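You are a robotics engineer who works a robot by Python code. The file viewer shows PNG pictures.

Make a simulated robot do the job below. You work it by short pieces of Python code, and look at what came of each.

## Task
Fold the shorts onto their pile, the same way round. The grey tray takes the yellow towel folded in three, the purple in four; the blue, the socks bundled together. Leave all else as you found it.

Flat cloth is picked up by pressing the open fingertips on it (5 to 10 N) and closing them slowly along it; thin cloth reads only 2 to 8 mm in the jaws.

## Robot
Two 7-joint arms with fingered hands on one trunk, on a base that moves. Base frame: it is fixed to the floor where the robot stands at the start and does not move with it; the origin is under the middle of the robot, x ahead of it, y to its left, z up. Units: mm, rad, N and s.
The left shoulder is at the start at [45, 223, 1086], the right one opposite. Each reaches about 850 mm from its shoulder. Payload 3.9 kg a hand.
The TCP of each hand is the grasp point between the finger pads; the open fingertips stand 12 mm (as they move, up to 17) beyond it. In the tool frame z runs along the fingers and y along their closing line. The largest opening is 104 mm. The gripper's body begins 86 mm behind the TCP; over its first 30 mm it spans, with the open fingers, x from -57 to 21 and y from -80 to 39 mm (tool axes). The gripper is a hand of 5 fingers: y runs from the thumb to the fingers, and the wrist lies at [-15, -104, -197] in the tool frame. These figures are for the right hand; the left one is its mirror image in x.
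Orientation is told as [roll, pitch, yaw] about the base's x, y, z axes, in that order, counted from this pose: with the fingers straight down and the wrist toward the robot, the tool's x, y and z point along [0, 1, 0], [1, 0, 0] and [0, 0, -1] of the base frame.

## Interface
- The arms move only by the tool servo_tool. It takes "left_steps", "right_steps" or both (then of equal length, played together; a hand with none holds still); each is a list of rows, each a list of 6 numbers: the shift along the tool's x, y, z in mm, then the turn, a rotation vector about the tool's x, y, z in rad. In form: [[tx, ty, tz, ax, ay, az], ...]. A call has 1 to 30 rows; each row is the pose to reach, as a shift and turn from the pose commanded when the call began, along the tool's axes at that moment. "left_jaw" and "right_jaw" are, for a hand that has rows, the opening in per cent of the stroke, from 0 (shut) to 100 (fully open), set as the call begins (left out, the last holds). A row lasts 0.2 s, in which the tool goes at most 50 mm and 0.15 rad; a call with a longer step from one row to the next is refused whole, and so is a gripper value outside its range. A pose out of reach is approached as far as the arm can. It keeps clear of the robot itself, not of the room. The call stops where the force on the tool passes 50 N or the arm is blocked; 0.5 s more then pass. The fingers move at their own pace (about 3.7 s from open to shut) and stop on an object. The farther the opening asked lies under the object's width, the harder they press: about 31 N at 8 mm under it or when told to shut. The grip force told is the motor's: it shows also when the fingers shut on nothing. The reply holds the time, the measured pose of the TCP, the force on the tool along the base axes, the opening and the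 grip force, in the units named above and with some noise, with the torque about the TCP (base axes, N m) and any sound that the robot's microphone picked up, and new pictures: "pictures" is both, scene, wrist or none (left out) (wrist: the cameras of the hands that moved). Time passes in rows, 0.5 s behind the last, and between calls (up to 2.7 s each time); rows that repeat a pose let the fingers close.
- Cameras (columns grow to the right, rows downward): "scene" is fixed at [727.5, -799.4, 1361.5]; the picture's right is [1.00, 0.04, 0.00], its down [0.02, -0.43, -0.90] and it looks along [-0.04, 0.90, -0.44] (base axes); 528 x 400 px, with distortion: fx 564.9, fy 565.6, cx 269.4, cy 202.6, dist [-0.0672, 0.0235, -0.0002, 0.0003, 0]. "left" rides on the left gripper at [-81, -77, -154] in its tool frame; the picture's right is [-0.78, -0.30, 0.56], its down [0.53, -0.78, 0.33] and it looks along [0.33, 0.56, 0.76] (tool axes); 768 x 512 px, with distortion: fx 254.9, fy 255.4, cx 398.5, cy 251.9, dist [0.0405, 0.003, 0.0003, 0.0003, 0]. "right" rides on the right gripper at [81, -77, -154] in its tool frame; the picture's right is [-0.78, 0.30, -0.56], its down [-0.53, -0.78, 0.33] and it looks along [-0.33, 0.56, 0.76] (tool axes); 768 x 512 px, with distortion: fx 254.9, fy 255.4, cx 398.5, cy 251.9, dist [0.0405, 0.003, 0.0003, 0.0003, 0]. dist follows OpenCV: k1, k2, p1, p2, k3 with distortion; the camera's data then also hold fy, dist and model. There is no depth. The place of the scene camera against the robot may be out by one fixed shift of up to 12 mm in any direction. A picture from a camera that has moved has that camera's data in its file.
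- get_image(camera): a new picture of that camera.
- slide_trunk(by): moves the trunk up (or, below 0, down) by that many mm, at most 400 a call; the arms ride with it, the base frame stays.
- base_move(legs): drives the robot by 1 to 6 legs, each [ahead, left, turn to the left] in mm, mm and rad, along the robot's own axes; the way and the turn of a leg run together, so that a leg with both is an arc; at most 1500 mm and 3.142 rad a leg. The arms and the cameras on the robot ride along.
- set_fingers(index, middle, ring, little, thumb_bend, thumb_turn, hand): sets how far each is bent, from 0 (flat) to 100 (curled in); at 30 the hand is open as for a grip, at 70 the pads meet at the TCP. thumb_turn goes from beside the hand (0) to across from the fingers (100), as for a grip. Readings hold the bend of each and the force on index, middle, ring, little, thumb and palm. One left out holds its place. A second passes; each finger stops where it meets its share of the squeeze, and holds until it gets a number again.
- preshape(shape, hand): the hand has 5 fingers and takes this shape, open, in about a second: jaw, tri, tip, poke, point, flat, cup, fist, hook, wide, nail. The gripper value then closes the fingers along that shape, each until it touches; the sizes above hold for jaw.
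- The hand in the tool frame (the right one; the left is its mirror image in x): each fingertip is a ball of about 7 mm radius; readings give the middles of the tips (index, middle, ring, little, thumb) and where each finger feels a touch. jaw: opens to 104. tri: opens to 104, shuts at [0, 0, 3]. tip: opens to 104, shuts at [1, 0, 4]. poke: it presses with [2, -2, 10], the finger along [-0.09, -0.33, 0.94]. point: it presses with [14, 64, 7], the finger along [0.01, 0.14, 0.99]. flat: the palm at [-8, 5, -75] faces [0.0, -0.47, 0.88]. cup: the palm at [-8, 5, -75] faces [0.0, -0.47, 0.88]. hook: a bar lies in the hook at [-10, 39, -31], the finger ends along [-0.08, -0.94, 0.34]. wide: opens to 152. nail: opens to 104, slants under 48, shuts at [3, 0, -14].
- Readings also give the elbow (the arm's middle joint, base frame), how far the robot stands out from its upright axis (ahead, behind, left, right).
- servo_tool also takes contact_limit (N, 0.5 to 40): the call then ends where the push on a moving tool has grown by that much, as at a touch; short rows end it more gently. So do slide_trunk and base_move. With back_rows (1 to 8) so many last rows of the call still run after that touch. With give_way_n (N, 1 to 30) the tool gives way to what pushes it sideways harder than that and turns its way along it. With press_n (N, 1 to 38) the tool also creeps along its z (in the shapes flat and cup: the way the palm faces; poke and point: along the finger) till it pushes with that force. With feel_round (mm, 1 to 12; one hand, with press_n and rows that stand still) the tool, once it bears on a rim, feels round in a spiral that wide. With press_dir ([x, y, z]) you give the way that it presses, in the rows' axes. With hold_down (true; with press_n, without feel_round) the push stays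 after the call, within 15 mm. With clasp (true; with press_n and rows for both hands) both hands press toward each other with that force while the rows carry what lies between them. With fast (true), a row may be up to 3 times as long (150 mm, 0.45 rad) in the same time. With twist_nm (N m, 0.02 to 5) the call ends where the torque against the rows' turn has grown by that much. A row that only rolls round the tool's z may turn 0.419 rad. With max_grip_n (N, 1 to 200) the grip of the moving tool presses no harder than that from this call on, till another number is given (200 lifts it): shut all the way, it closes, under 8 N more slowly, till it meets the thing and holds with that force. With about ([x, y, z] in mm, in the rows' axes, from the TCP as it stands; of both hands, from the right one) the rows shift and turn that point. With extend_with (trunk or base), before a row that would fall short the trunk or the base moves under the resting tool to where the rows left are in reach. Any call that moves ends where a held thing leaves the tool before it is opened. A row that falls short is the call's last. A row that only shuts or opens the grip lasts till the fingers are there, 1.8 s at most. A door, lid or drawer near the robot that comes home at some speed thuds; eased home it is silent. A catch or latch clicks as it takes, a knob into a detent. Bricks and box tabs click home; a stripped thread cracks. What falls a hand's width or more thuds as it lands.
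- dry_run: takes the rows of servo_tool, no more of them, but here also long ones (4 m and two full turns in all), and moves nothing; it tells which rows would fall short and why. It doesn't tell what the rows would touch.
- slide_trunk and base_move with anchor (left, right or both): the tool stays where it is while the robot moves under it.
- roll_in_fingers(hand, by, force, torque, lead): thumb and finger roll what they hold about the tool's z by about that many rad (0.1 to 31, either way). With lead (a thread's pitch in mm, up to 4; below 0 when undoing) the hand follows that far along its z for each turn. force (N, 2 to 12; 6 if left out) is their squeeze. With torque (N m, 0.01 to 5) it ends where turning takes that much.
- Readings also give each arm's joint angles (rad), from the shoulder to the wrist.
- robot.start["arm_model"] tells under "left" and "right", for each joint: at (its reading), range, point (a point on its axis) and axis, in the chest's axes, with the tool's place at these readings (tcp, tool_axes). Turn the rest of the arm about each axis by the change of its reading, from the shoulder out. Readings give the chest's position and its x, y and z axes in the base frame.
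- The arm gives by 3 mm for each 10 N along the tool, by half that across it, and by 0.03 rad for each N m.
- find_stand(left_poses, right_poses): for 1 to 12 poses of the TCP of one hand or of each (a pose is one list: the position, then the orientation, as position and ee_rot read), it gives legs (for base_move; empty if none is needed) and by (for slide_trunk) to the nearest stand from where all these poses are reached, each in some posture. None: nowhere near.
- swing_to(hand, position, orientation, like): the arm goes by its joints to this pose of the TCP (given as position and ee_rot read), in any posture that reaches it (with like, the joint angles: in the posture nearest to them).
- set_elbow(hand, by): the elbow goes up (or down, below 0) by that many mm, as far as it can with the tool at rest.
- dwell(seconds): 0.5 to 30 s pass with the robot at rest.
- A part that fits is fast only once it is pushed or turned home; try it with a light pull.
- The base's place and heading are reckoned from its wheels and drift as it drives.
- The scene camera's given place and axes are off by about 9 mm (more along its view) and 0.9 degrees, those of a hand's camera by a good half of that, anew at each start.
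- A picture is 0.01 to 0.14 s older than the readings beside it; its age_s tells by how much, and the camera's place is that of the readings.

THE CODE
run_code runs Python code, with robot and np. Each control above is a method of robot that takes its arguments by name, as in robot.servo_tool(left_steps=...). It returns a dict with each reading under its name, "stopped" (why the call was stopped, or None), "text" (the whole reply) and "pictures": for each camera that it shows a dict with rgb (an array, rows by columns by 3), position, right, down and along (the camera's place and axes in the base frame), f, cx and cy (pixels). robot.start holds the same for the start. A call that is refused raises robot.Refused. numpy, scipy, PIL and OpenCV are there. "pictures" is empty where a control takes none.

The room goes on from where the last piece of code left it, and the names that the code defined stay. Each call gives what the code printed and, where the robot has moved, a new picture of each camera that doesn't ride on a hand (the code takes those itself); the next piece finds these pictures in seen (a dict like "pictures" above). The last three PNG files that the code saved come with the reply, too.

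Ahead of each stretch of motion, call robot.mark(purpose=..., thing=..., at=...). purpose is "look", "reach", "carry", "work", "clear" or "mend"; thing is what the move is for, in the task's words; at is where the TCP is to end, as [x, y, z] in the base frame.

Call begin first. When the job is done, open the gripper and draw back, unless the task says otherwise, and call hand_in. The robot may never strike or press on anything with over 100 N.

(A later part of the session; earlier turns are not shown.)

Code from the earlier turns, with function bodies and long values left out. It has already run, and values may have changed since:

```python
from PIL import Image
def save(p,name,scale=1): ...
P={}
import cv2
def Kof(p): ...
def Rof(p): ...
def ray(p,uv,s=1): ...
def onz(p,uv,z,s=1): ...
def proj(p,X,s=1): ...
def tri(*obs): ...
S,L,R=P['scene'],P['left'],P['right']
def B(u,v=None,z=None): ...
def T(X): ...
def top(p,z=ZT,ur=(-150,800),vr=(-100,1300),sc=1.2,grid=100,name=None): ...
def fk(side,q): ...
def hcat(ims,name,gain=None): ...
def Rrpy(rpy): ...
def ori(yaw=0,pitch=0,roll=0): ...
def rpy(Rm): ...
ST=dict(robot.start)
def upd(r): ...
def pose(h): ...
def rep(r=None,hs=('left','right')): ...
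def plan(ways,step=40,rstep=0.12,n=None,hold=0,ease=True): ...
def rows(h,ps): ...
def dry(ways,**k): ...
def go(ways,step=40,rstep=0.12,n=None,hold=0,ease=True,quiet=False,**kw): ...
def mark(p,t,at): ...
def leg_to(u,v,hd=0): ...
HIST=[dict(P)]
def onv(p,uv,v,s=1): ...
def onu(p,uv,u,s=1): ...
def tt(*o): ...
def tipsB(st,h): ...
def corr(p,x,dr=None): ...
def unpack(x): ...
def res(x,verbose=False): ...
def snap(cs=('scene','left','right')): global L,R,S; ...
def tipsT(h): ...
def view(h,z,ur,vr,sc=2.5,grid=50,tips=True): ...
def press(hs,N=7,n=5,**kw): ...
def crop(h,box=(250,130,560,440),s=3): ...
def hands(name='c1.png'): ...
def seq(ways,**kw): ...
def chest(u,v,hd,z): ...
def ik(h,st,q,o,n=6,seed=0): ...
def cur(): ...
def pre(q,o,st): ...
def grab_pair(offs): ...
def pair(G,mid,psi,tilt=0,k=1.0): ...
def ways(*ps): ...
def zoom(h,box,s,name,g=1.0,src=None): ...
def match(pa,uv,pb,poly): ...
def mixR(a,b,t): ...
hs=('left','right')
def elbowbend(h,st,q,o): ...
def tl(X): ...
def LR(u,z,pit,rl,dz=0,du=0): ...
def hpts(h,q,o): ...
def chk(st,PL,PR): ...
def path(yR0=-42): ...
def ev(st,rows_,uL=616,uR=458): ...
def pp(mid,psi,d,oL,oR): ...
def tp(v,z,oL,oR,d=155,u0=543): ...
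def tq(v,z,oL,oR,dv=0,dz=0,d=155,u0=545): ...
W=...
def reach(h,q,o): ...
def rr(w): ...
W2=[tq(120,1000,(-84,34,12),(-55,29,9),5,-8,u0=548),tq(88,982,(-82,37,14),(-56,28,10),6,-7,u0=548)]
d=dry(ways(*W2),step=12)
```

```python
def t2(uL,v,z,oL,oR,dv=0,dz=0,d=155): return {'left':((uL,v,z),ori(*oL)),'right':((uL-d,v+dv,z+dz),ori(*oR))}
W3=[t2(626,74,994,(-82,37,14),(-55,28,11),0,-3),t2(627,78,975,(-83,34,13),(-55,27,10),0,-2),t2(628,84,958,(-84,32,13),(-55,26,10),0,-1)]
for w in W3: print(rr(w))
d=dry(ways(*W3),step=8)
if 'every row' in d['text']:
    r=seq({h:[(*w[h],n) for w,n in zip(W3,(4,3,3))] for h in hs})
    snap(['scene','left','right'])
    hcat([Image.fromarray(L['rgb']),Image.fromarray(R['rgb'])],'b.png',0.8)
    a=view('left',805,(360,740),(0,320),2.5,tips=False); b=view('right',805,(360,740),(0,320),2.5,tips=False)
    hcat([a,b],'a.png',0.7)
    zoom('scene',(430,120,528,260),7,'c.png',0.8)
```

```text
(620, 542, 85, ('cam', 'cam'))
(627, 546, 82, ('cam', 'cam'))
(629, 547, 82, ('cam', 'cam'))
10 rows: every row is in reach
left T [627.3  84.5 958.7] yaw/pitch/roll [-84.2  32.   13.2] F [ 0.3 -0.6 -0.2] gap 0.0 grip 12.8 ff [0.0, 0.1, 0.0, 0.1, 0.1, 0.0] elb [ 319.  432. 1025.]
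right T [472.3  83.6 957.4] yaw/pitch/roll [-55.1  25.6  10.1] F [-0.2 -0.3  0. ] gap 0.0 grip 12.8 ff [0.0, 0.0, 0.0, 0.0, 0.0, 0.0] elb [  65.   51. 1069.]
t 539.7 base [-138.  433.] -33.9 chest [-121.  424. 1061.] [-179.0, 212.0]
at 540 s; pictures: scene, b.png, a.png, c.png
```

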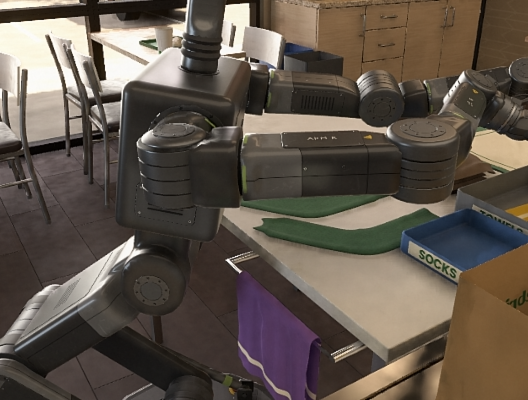

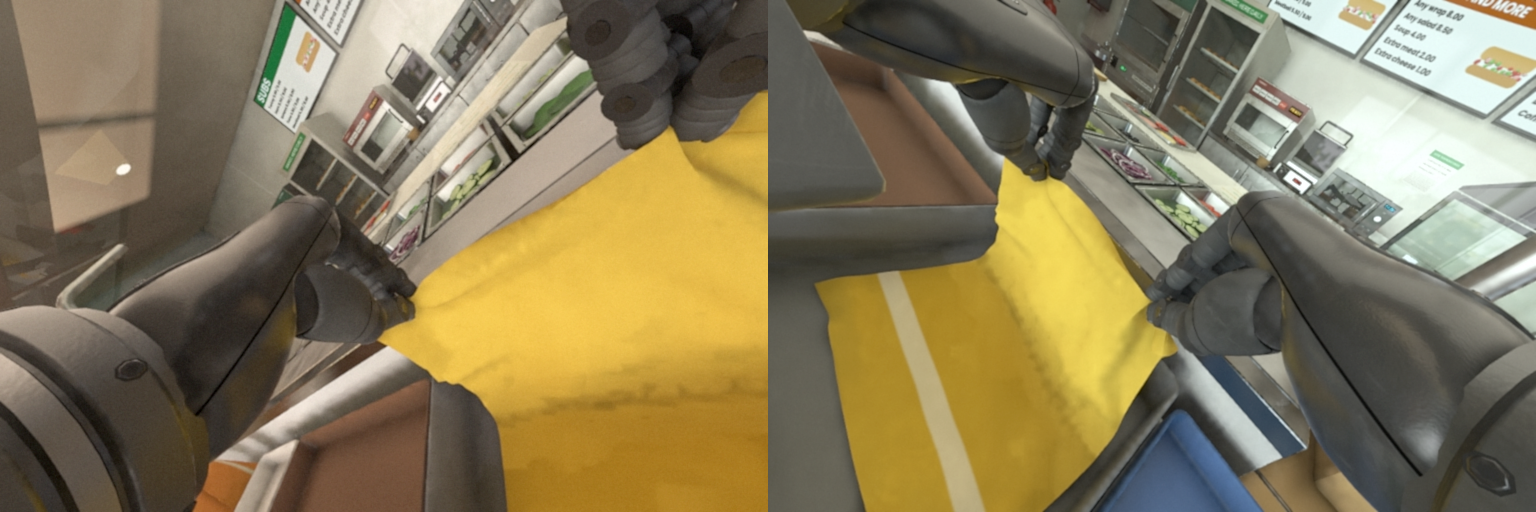

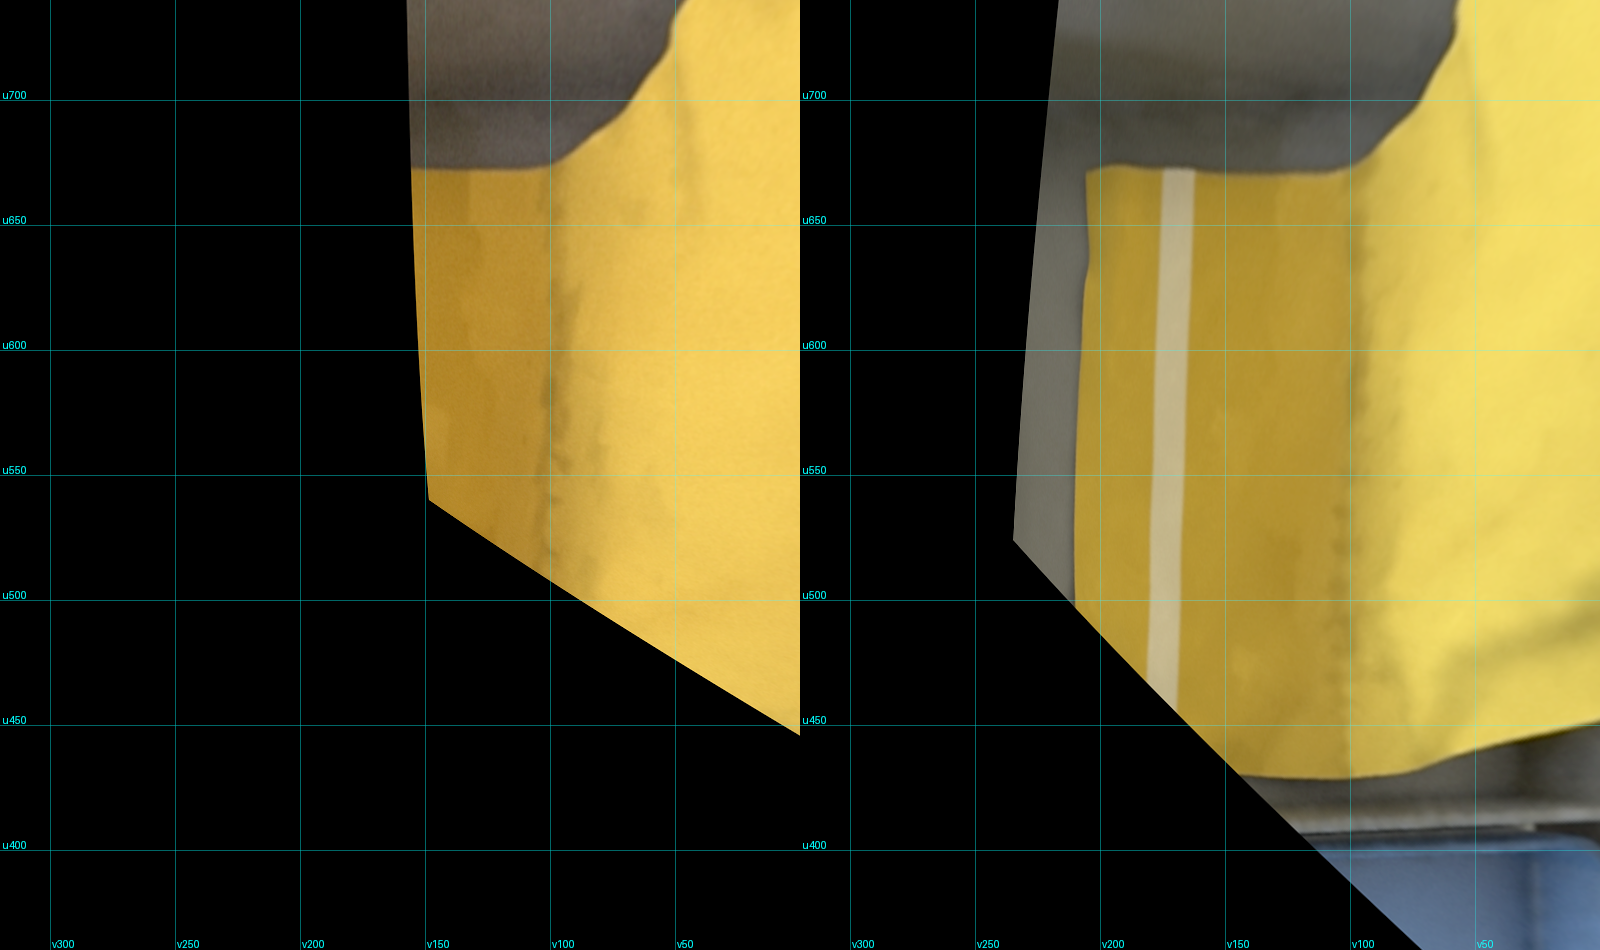

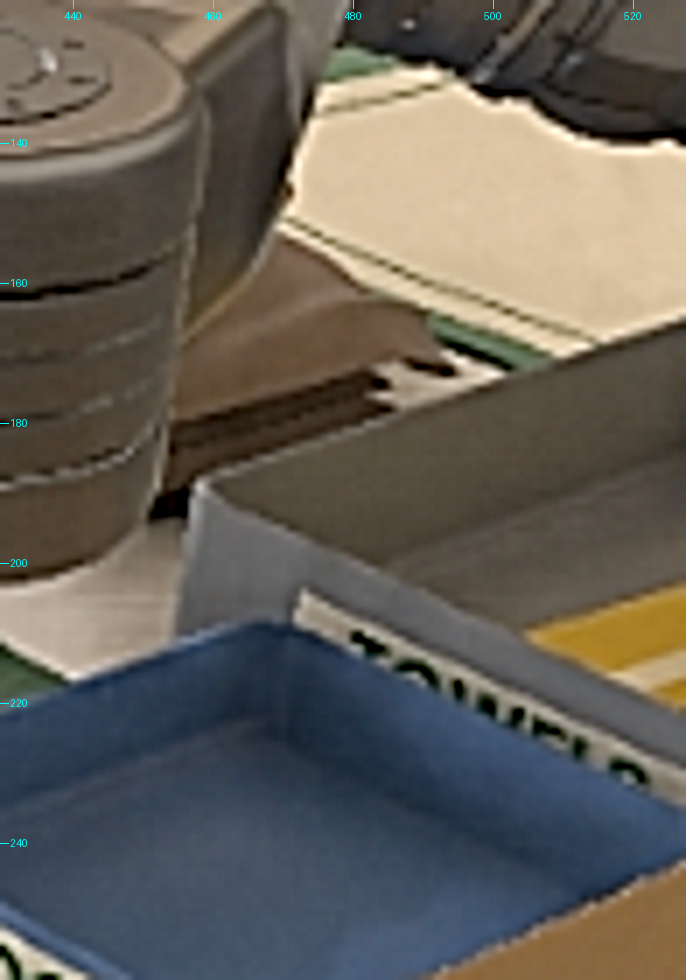

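```python
vh=206
W4=[t2(628,vh-109,935,(-82,32,13),(-55,26,10),2),t2(629,vh-82,921,(-83,28,12),(-55,23,9),3),t2(629,vh-52,899,(-84,22,10),(-55,19,7),4),t2(630,vh-22,864,(-85,15,8),(-56,13,5),4),t2(630,vh-5,827,(-86,9,7),(-56,8,4),4)]
for w in W4: print(rr(w))
d=dry(ways(*W4),step=10)
if 'every row' in d['text']:
    mark('work','yellow towel',(552,203,827))
    r=seq({h:[(*w[h],n) for w,n in zip(W4,(3,3,4,5,5))] for h in hs})
    snap(['scene','left','right'])
    hcat([Image.fromarray(L['rgb']),Image.fromarray(R['rgb'])],'b.png',0.8)
    a=view('left',812,(360,740),(0,320),2.5); b=view('right',812,(360,740),(0,320),2.5)
    hcat([a,b],'a.png',0.7)
    zoom('scene',(430,120,528,260),7,'c.png',0.8)
```

```text
(617, 546, 82, ('cam', 'cam'))
(615, 554, 78, ('cam', 'cam'))
(617, 567, 72, ('cam', 'cam'))
(624, 587, 64, ('cam', 'cam'))
(632, 601, 60, ('cam', 'cam'))
21 rows: every row is in reach
left T [630.7 200.9 826.4] yaw/pitch/roll [-86.1   9.1   7. ] F [ 0.1 -0.4  0.3] gap 0.0 grip 13.0 ff [0.1, 0.0, 0.0, 0.0, 0.0, 0.0] elb [ 333.  460. 1021.]
right T [476.2 204.9 827.8] yaw/pitch/roll [-55.9   8.5   4.1] F [ 0.4 -0.4  2.9] gap 0.0 grip 12.7 ff [0.1, 0.0, 0.0, 0.0, 0.1, 0.1] elb [ 104.  162. 1017.]
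t 545.0 base [-138.  433.] -33.9 chest [-121.  425. 1060.] [-179.0, 212.0]
at 545 s; pictures: scene, b.png, a.png, c.png
```

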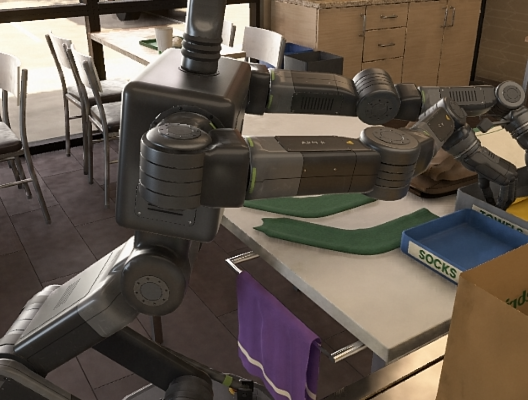

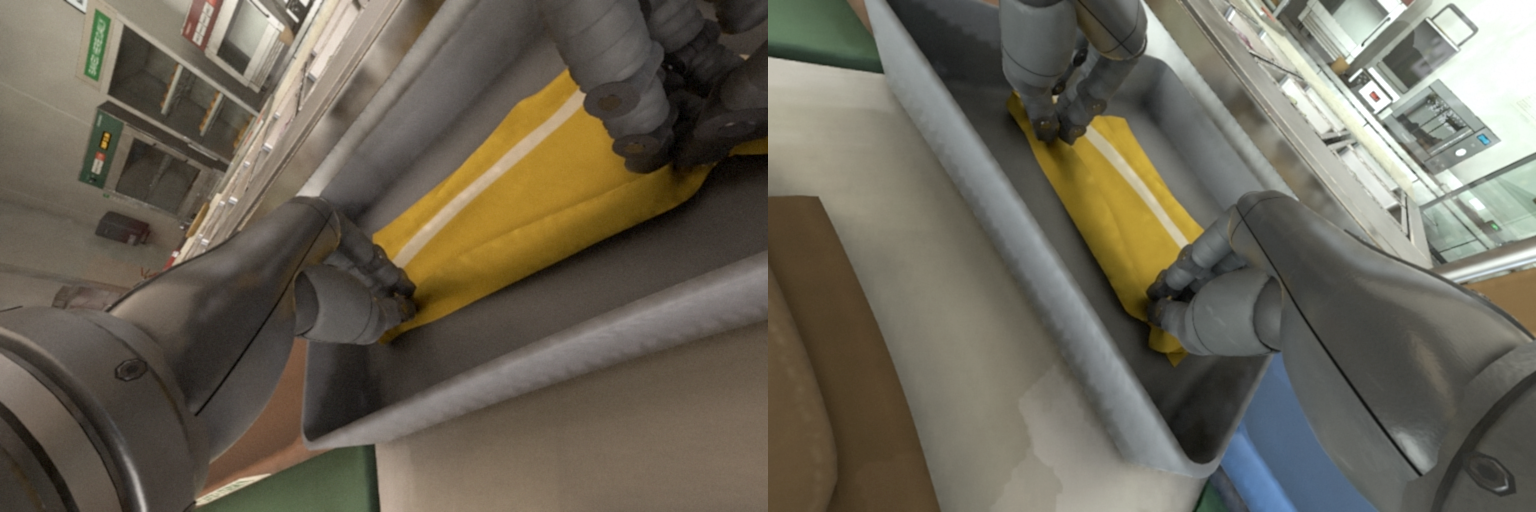

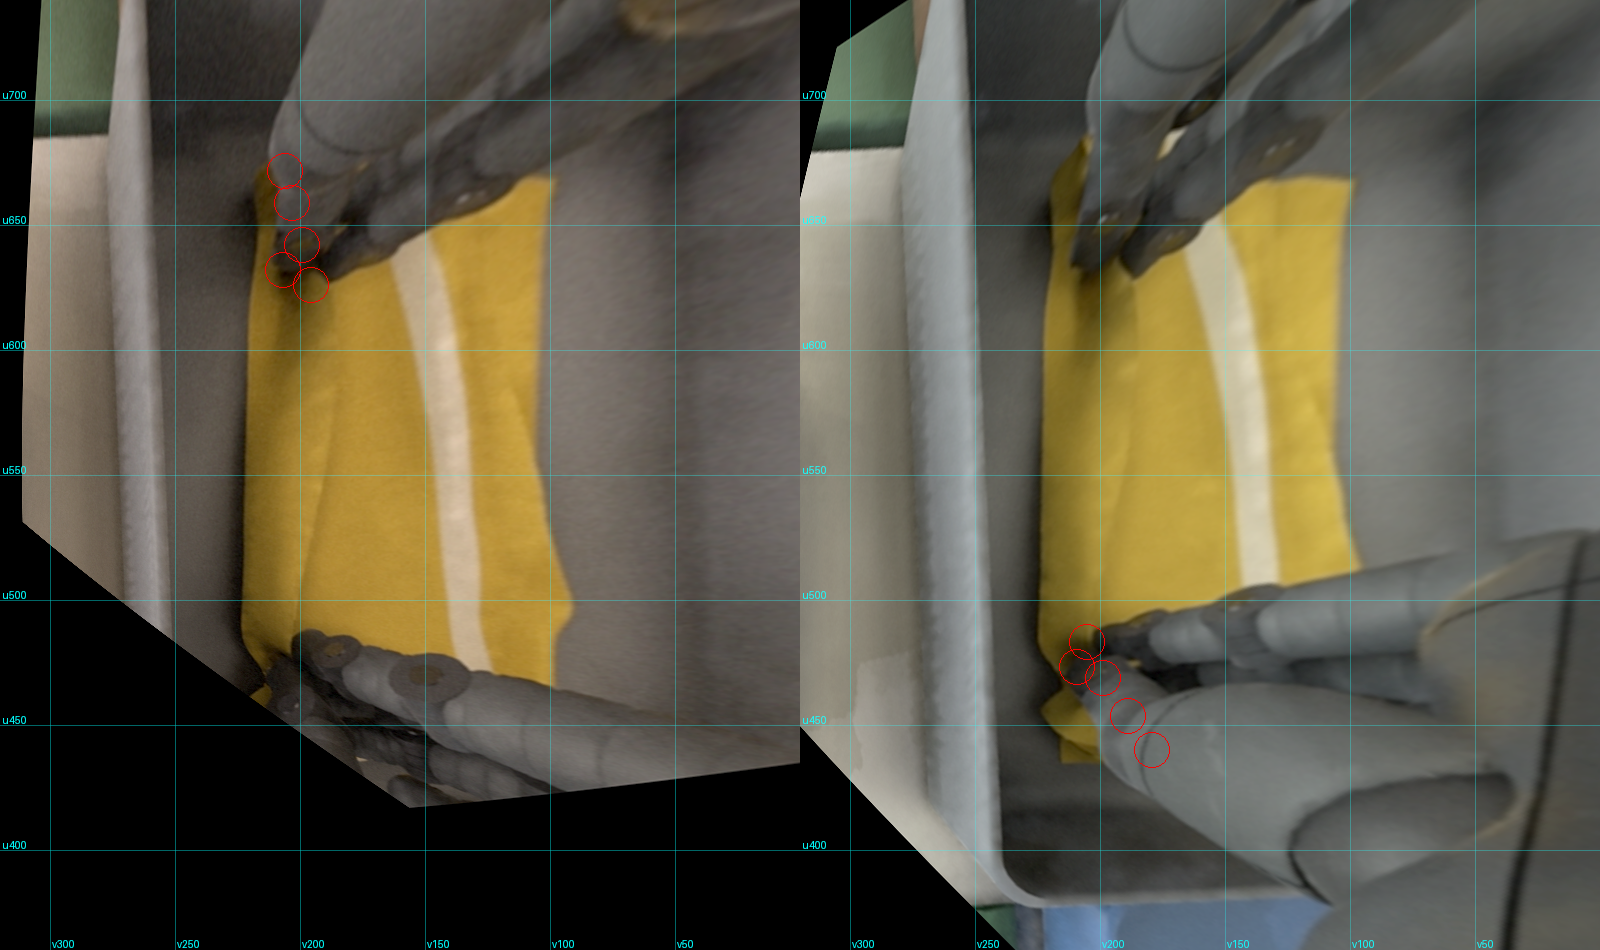

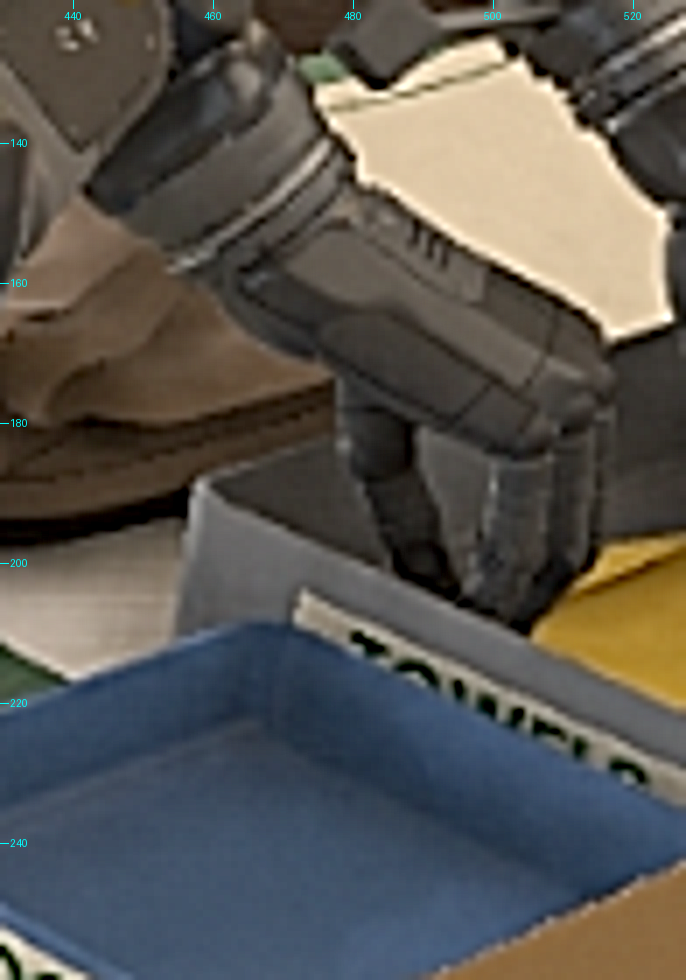

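```python
mark('clear','yellow towel',(550,195,930))
wa=t2(629,197,828,(-86,9,7),(-56,8,4),4,3)
r=seq({h:[(*wa[h],2),(*wa[h],3)] for h in hs},left_jaw=26,right_jaw=26)
wb=t2(626,194,872,(-85,10,7),(-55,10,5),4,0)
r=seq({h:[(*wb[h],5)] for h in hs})
snap(['scene','left','right'])
hcat([Image.fromarray(L['rgb']),Image.fromarray(R['rgb'])],'b.png',0.8)
a=view('left',812,(360,740),(0,320),2.5,tips=False); b=view('right',812,(360,740),(0,320),2.5,tips=False)
hcat([a,b],'a.png',0.7)
```

```text
left T [628.2 197.5 828.5] yaw/pitch/roll [-85.7   9.    6.9] F [ 0.2 -0.1  0.3] gap 27.4 grip 0.1 ff [0.0, 0.0, 0.0, 0.0, 0.0, 0.1] elb [ 333.  464. 1007.]
right T [473.6 200.9 830. ] yaw/pitch/roll [-55.8   8.    3.9] F [-0.3 -0.1  0.2] gap 25.9 grip 0.1 ff [0.1, 0.1, 0.0, 0.0, 0.1, 0.0] elb [ 103.  156. 1018.]
t 546.4 base [-138.  433.] -33.9 chest [-121.  425. 1060.] [-179.0, 212.0]
left T [626.4 193.  871.7] yaw/pitch/roll [-85.3   9.9   7.1] F [ 0.2 -0.1 -0.3] gap 27.4 grip 0.1 ff [0.0, 0.1, 0.0, 0.0, 0.0, 0.0] elb [ 336.  468. 1011.]
right T [471.  198.  871.8] yaw/pitch/roll [-55.5   9.7   4.9] F [-0.5 -0.2  0. ] gap 25.6 grip 0.0 ff [0.0, 0.0, 0.1, 0.1, 0.0, 0.0] elb [ 101.  142. 1036.]
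t 549.0 base [-138.  433.] -33.9 chest [-121.  425. 1060.] [-179.0, 212.0]
at 549 s; pictures: scene, b.png, a.png
```

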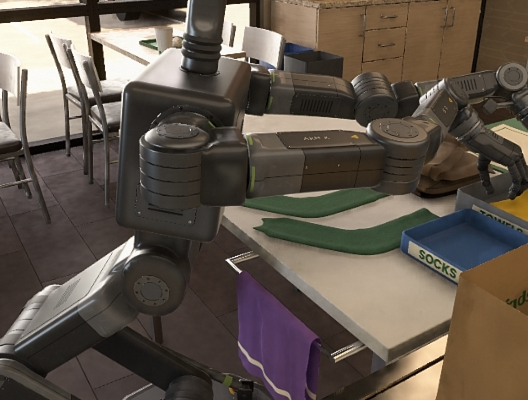

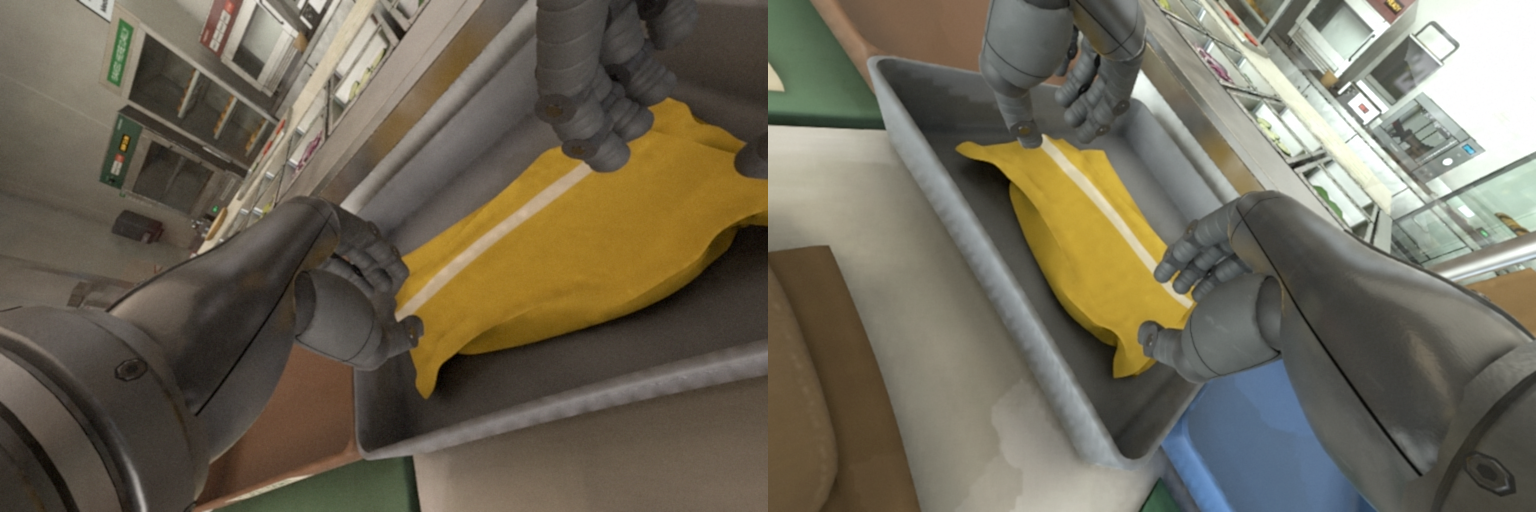

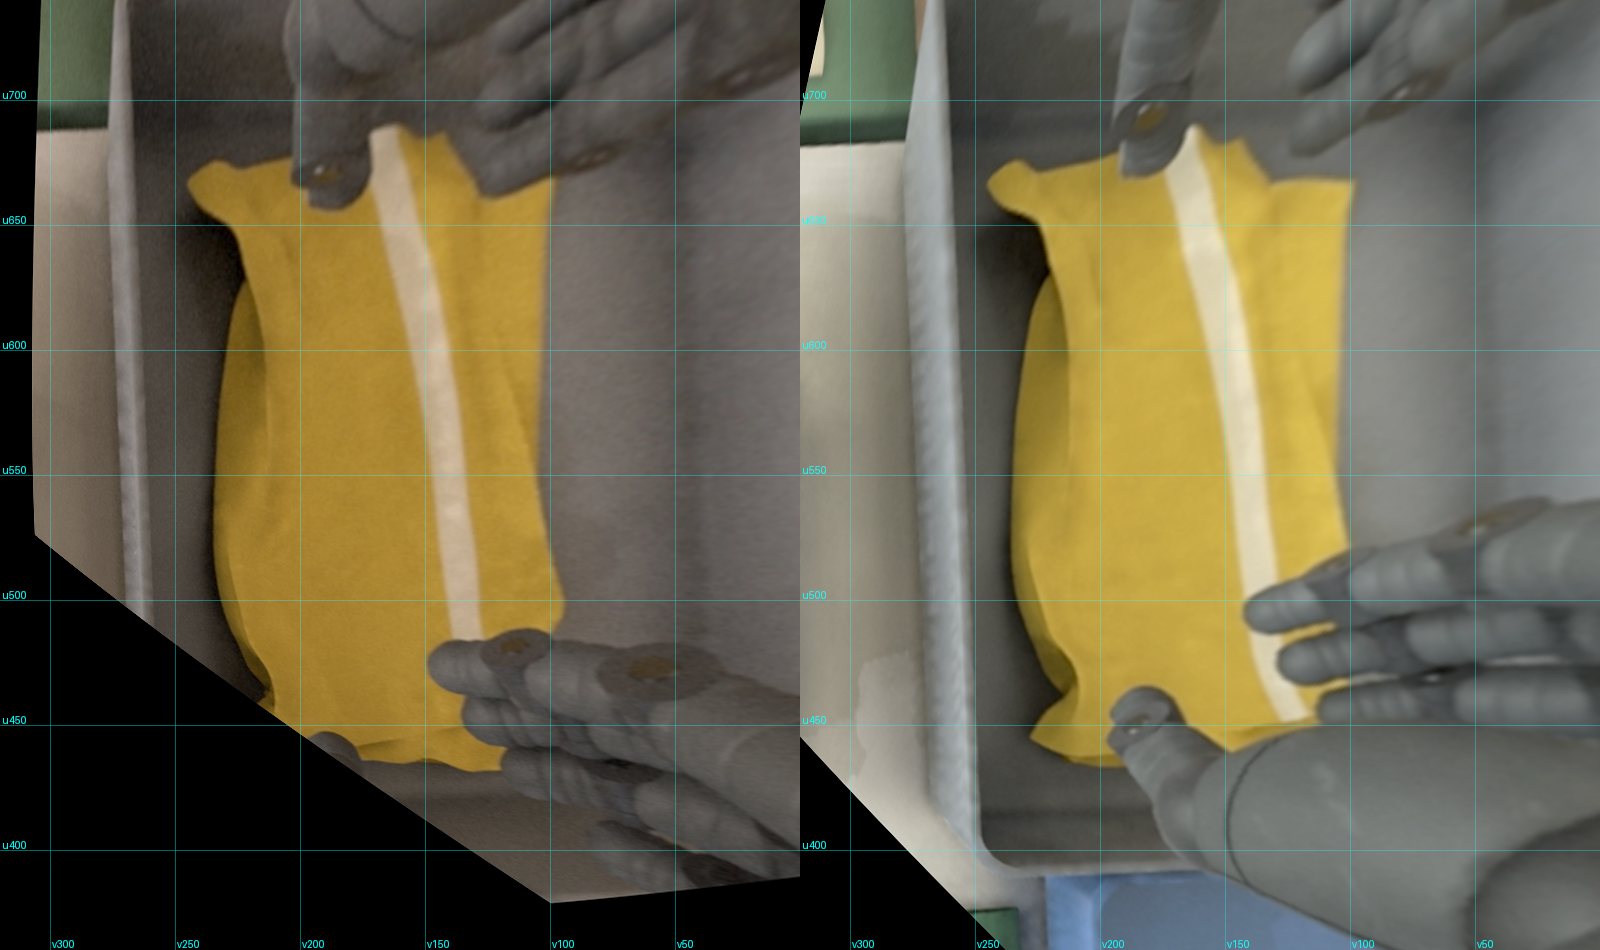

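```python
hcat([zoom('left',(380,80,768,420),2,None,0.7),zoom('right',(170,100,450,400),3,None,0.7)],'a.png')
# height map by plane sweep between the two hand cameras
def hmap(ur,vr,zs,sc=2.0,cams=('left','right'),win=9):
    cs=[]
    for z in zs:
        g=[]
        for c in cams:
            a=np.asarray(top(P[c],z=z,ur=ur,vr=vr,sc=sc,grid=0)).astype(np.float32).mean(2);a=np.log(a+5);a=cv2.GaussianBlur(a,(0,0),1.5)-cv2.GaussianBlur(a,(0,0),10);g.append(a)
        f=lambda x:cv2.GaussianBlur(x,(0,0),win)
        cs.append(f(g[0]*g[1])/np.sqrt(f(g[0]**2)*f(g[1]**2)+1e-9))
    cs=np.array(cs);return np.array(zs)[cs.argmax(0)],cs.max(0)
H,C=hmap((420,700),(80,260),np.arange(796,850,2.))
for u in range(680,430,-20): print(u,' '.join('%4d'%H[int((700-u)*2),int((260-v)*2)] if C[int((700-u)*2),int((260-v)*2)]>0.7 else '   .' for v in range(245,85,-10)))
print('   ',' '.join('%4d'%v for v in range(245,85,-10)))
```

```text
680  810  810  808  806  804    .    .    .    .  806  806  802    .    .    .    .
660  814  816  816    .    .    .    .    .  818  806  806  802  798    .  814  808
640  820  822  824  822    .  848  844    .  802  802  804  808  800  816  808  806
620    .  824  804  824  816    .    .  814  808  806  812  810  824  816  808  804
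600  844  802  804  824  818  804    .  820  812  806  812  812  808  814  808  804
580  816  802  802  826  828    .    .  824  816  808  806  812  808  798  812  804
560    .  802  802  796  824    .    .  826  816  808  806  812  810  812  810  806
540  812  804  804  798    .    .    .  830  820  810  804  812  810  814  810  810
520  810  804  804  808    .    .    .    .  822  812  806  804  806    .    .    .
500    .  804  804  816    .    .    .    .    .    .    .    .    .    .    .    .
480    .    .  802  824  822    .    .    .    .    .    .    .    .    .    .    .
460    .    .    .    .    .    .    .    .    .    .    .    .    .    .    .    .
440    .    .    .    .    .    .    .    .    .    .    .    .    .    .    .    .
     245  235  225  215  205  195  185  175  165  155  145  135  125  115  105   95
at 549 s; pictures: a.png
```

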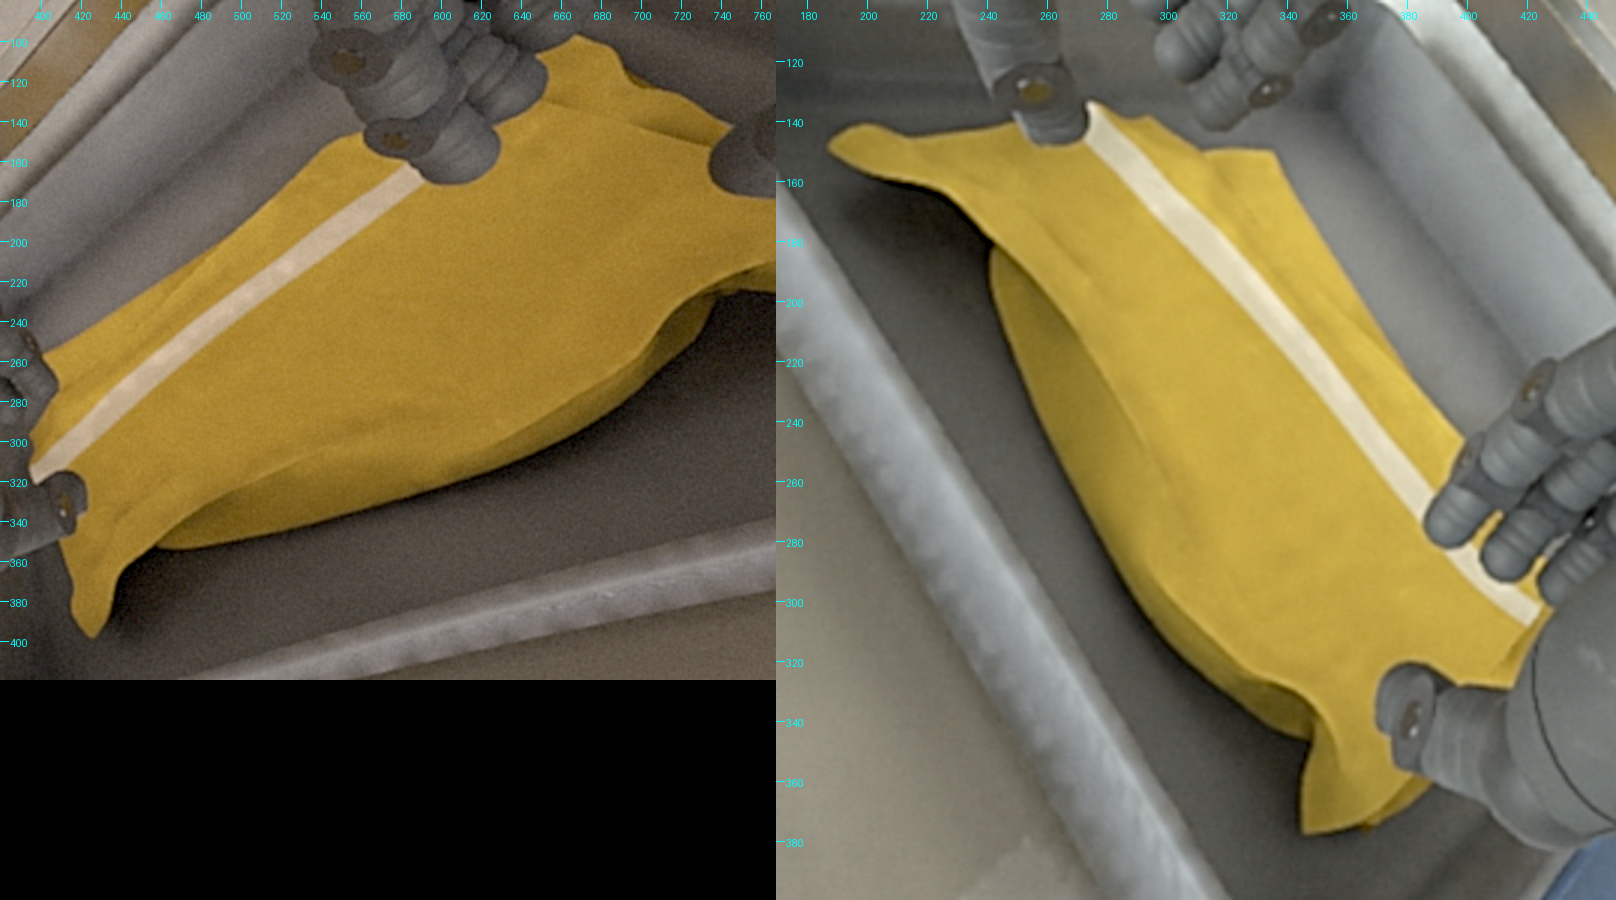

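```python
hcat([Image.fromarray(HIST[24]['left']['rgb']),Image.fromarray(HIST[24]['right']['rgb'])],'a.png',0.8)
hcat([Image.fromarray(HIST[0]['left']['rgb']),Image.fromarray(HIST[0]['right']['rgb'])],'b.png',0.8)
zoom('scene',(210,240,400,400),7,'c.png',0.7)
```

```text
at 549 s; pictures: a.png, b.png, c.png
```

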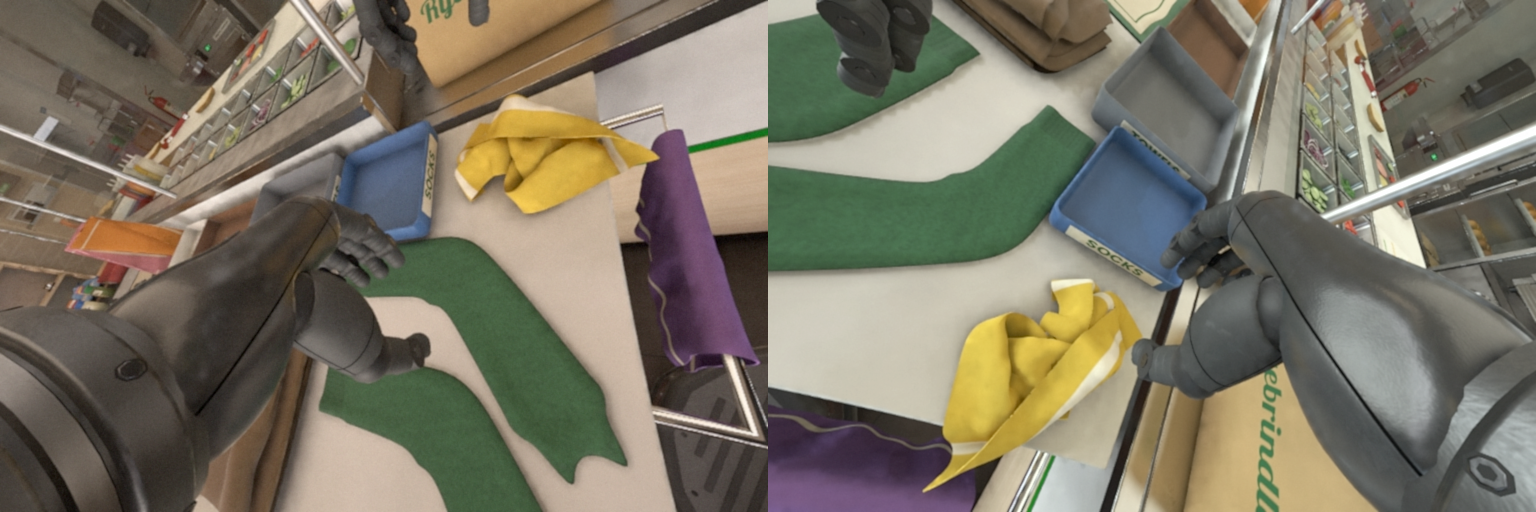

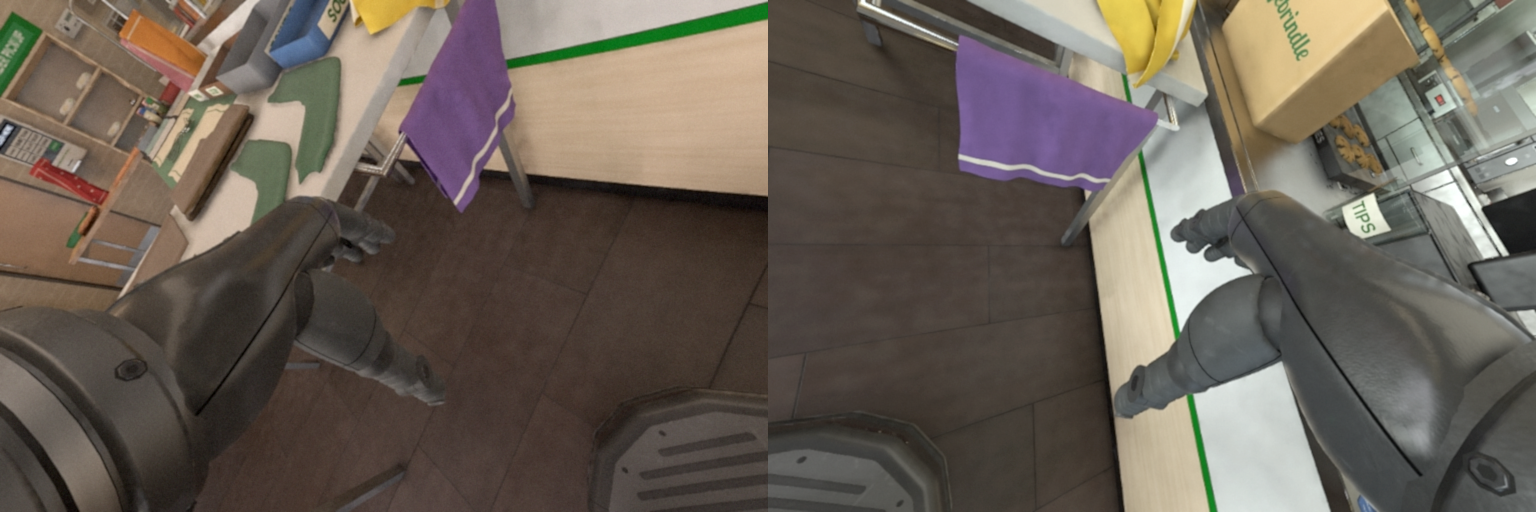

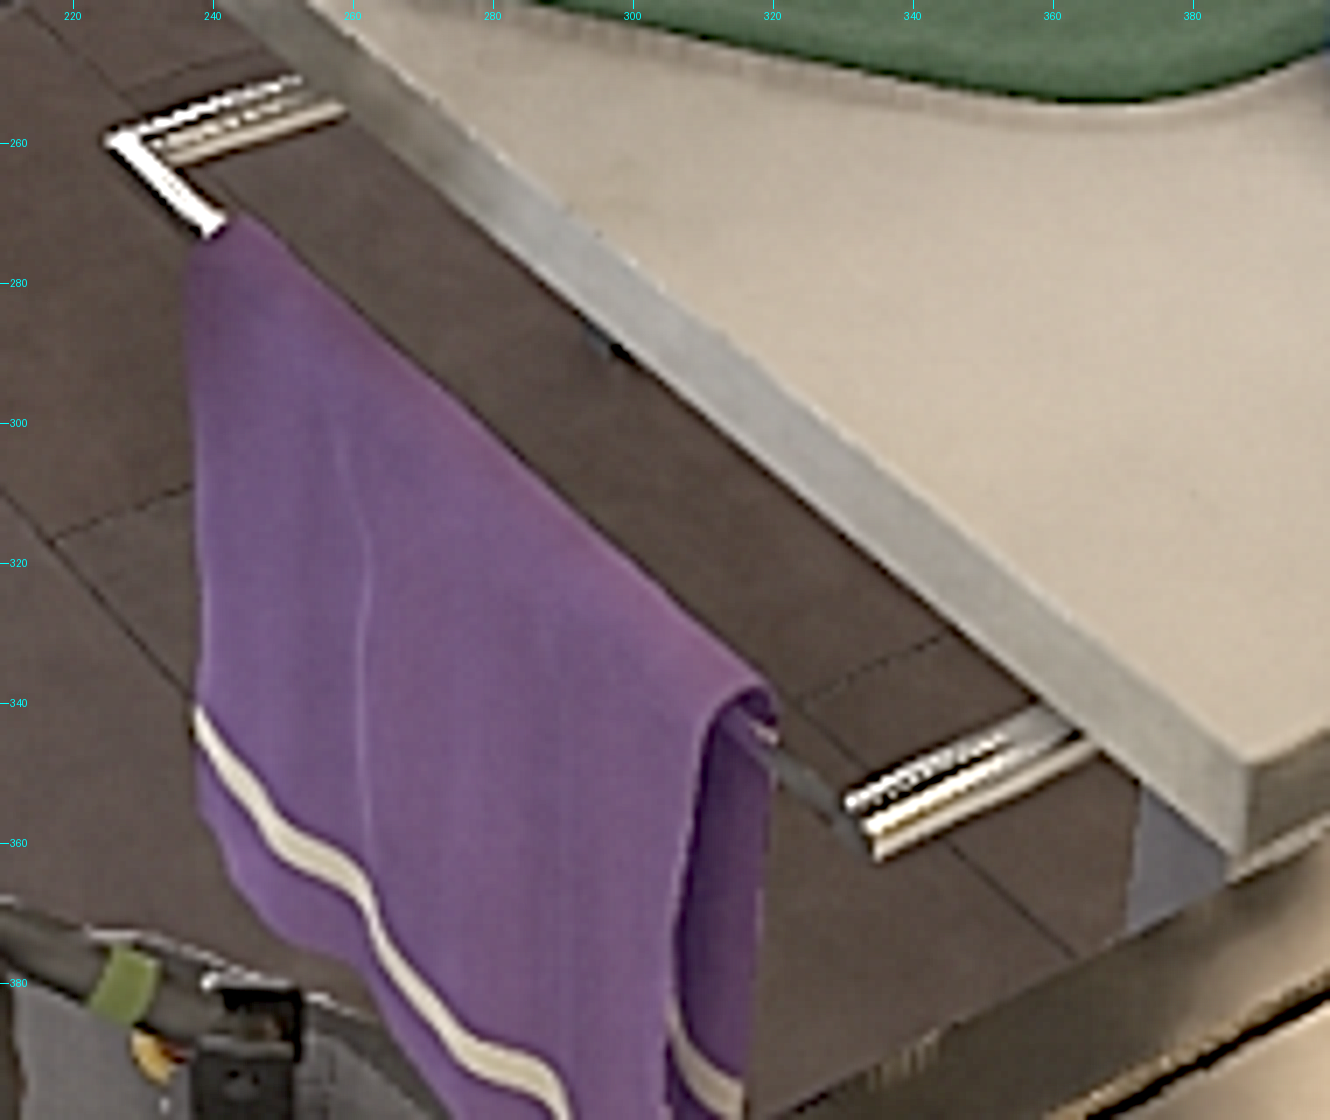

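```python
L24,R24,S24=HIST[24]['left'],HIST[24]['right'],HIST[24]['scene'];L0,R0_,S0=HIST[0]['left'],HIST[0]['right'],HIST[0]['scene']
hcat([zoom('left',(590,80,768,450),3,None,0.7,src=L24),zoom('right',(70,0,430,210),3,None,0.7,src=R0_)],'a.png')
zoom('left',(340,0,540,230),5,'b.png',0.7,src=L0)
```

```text
at 549 s; pictures: a.png, b.png
```

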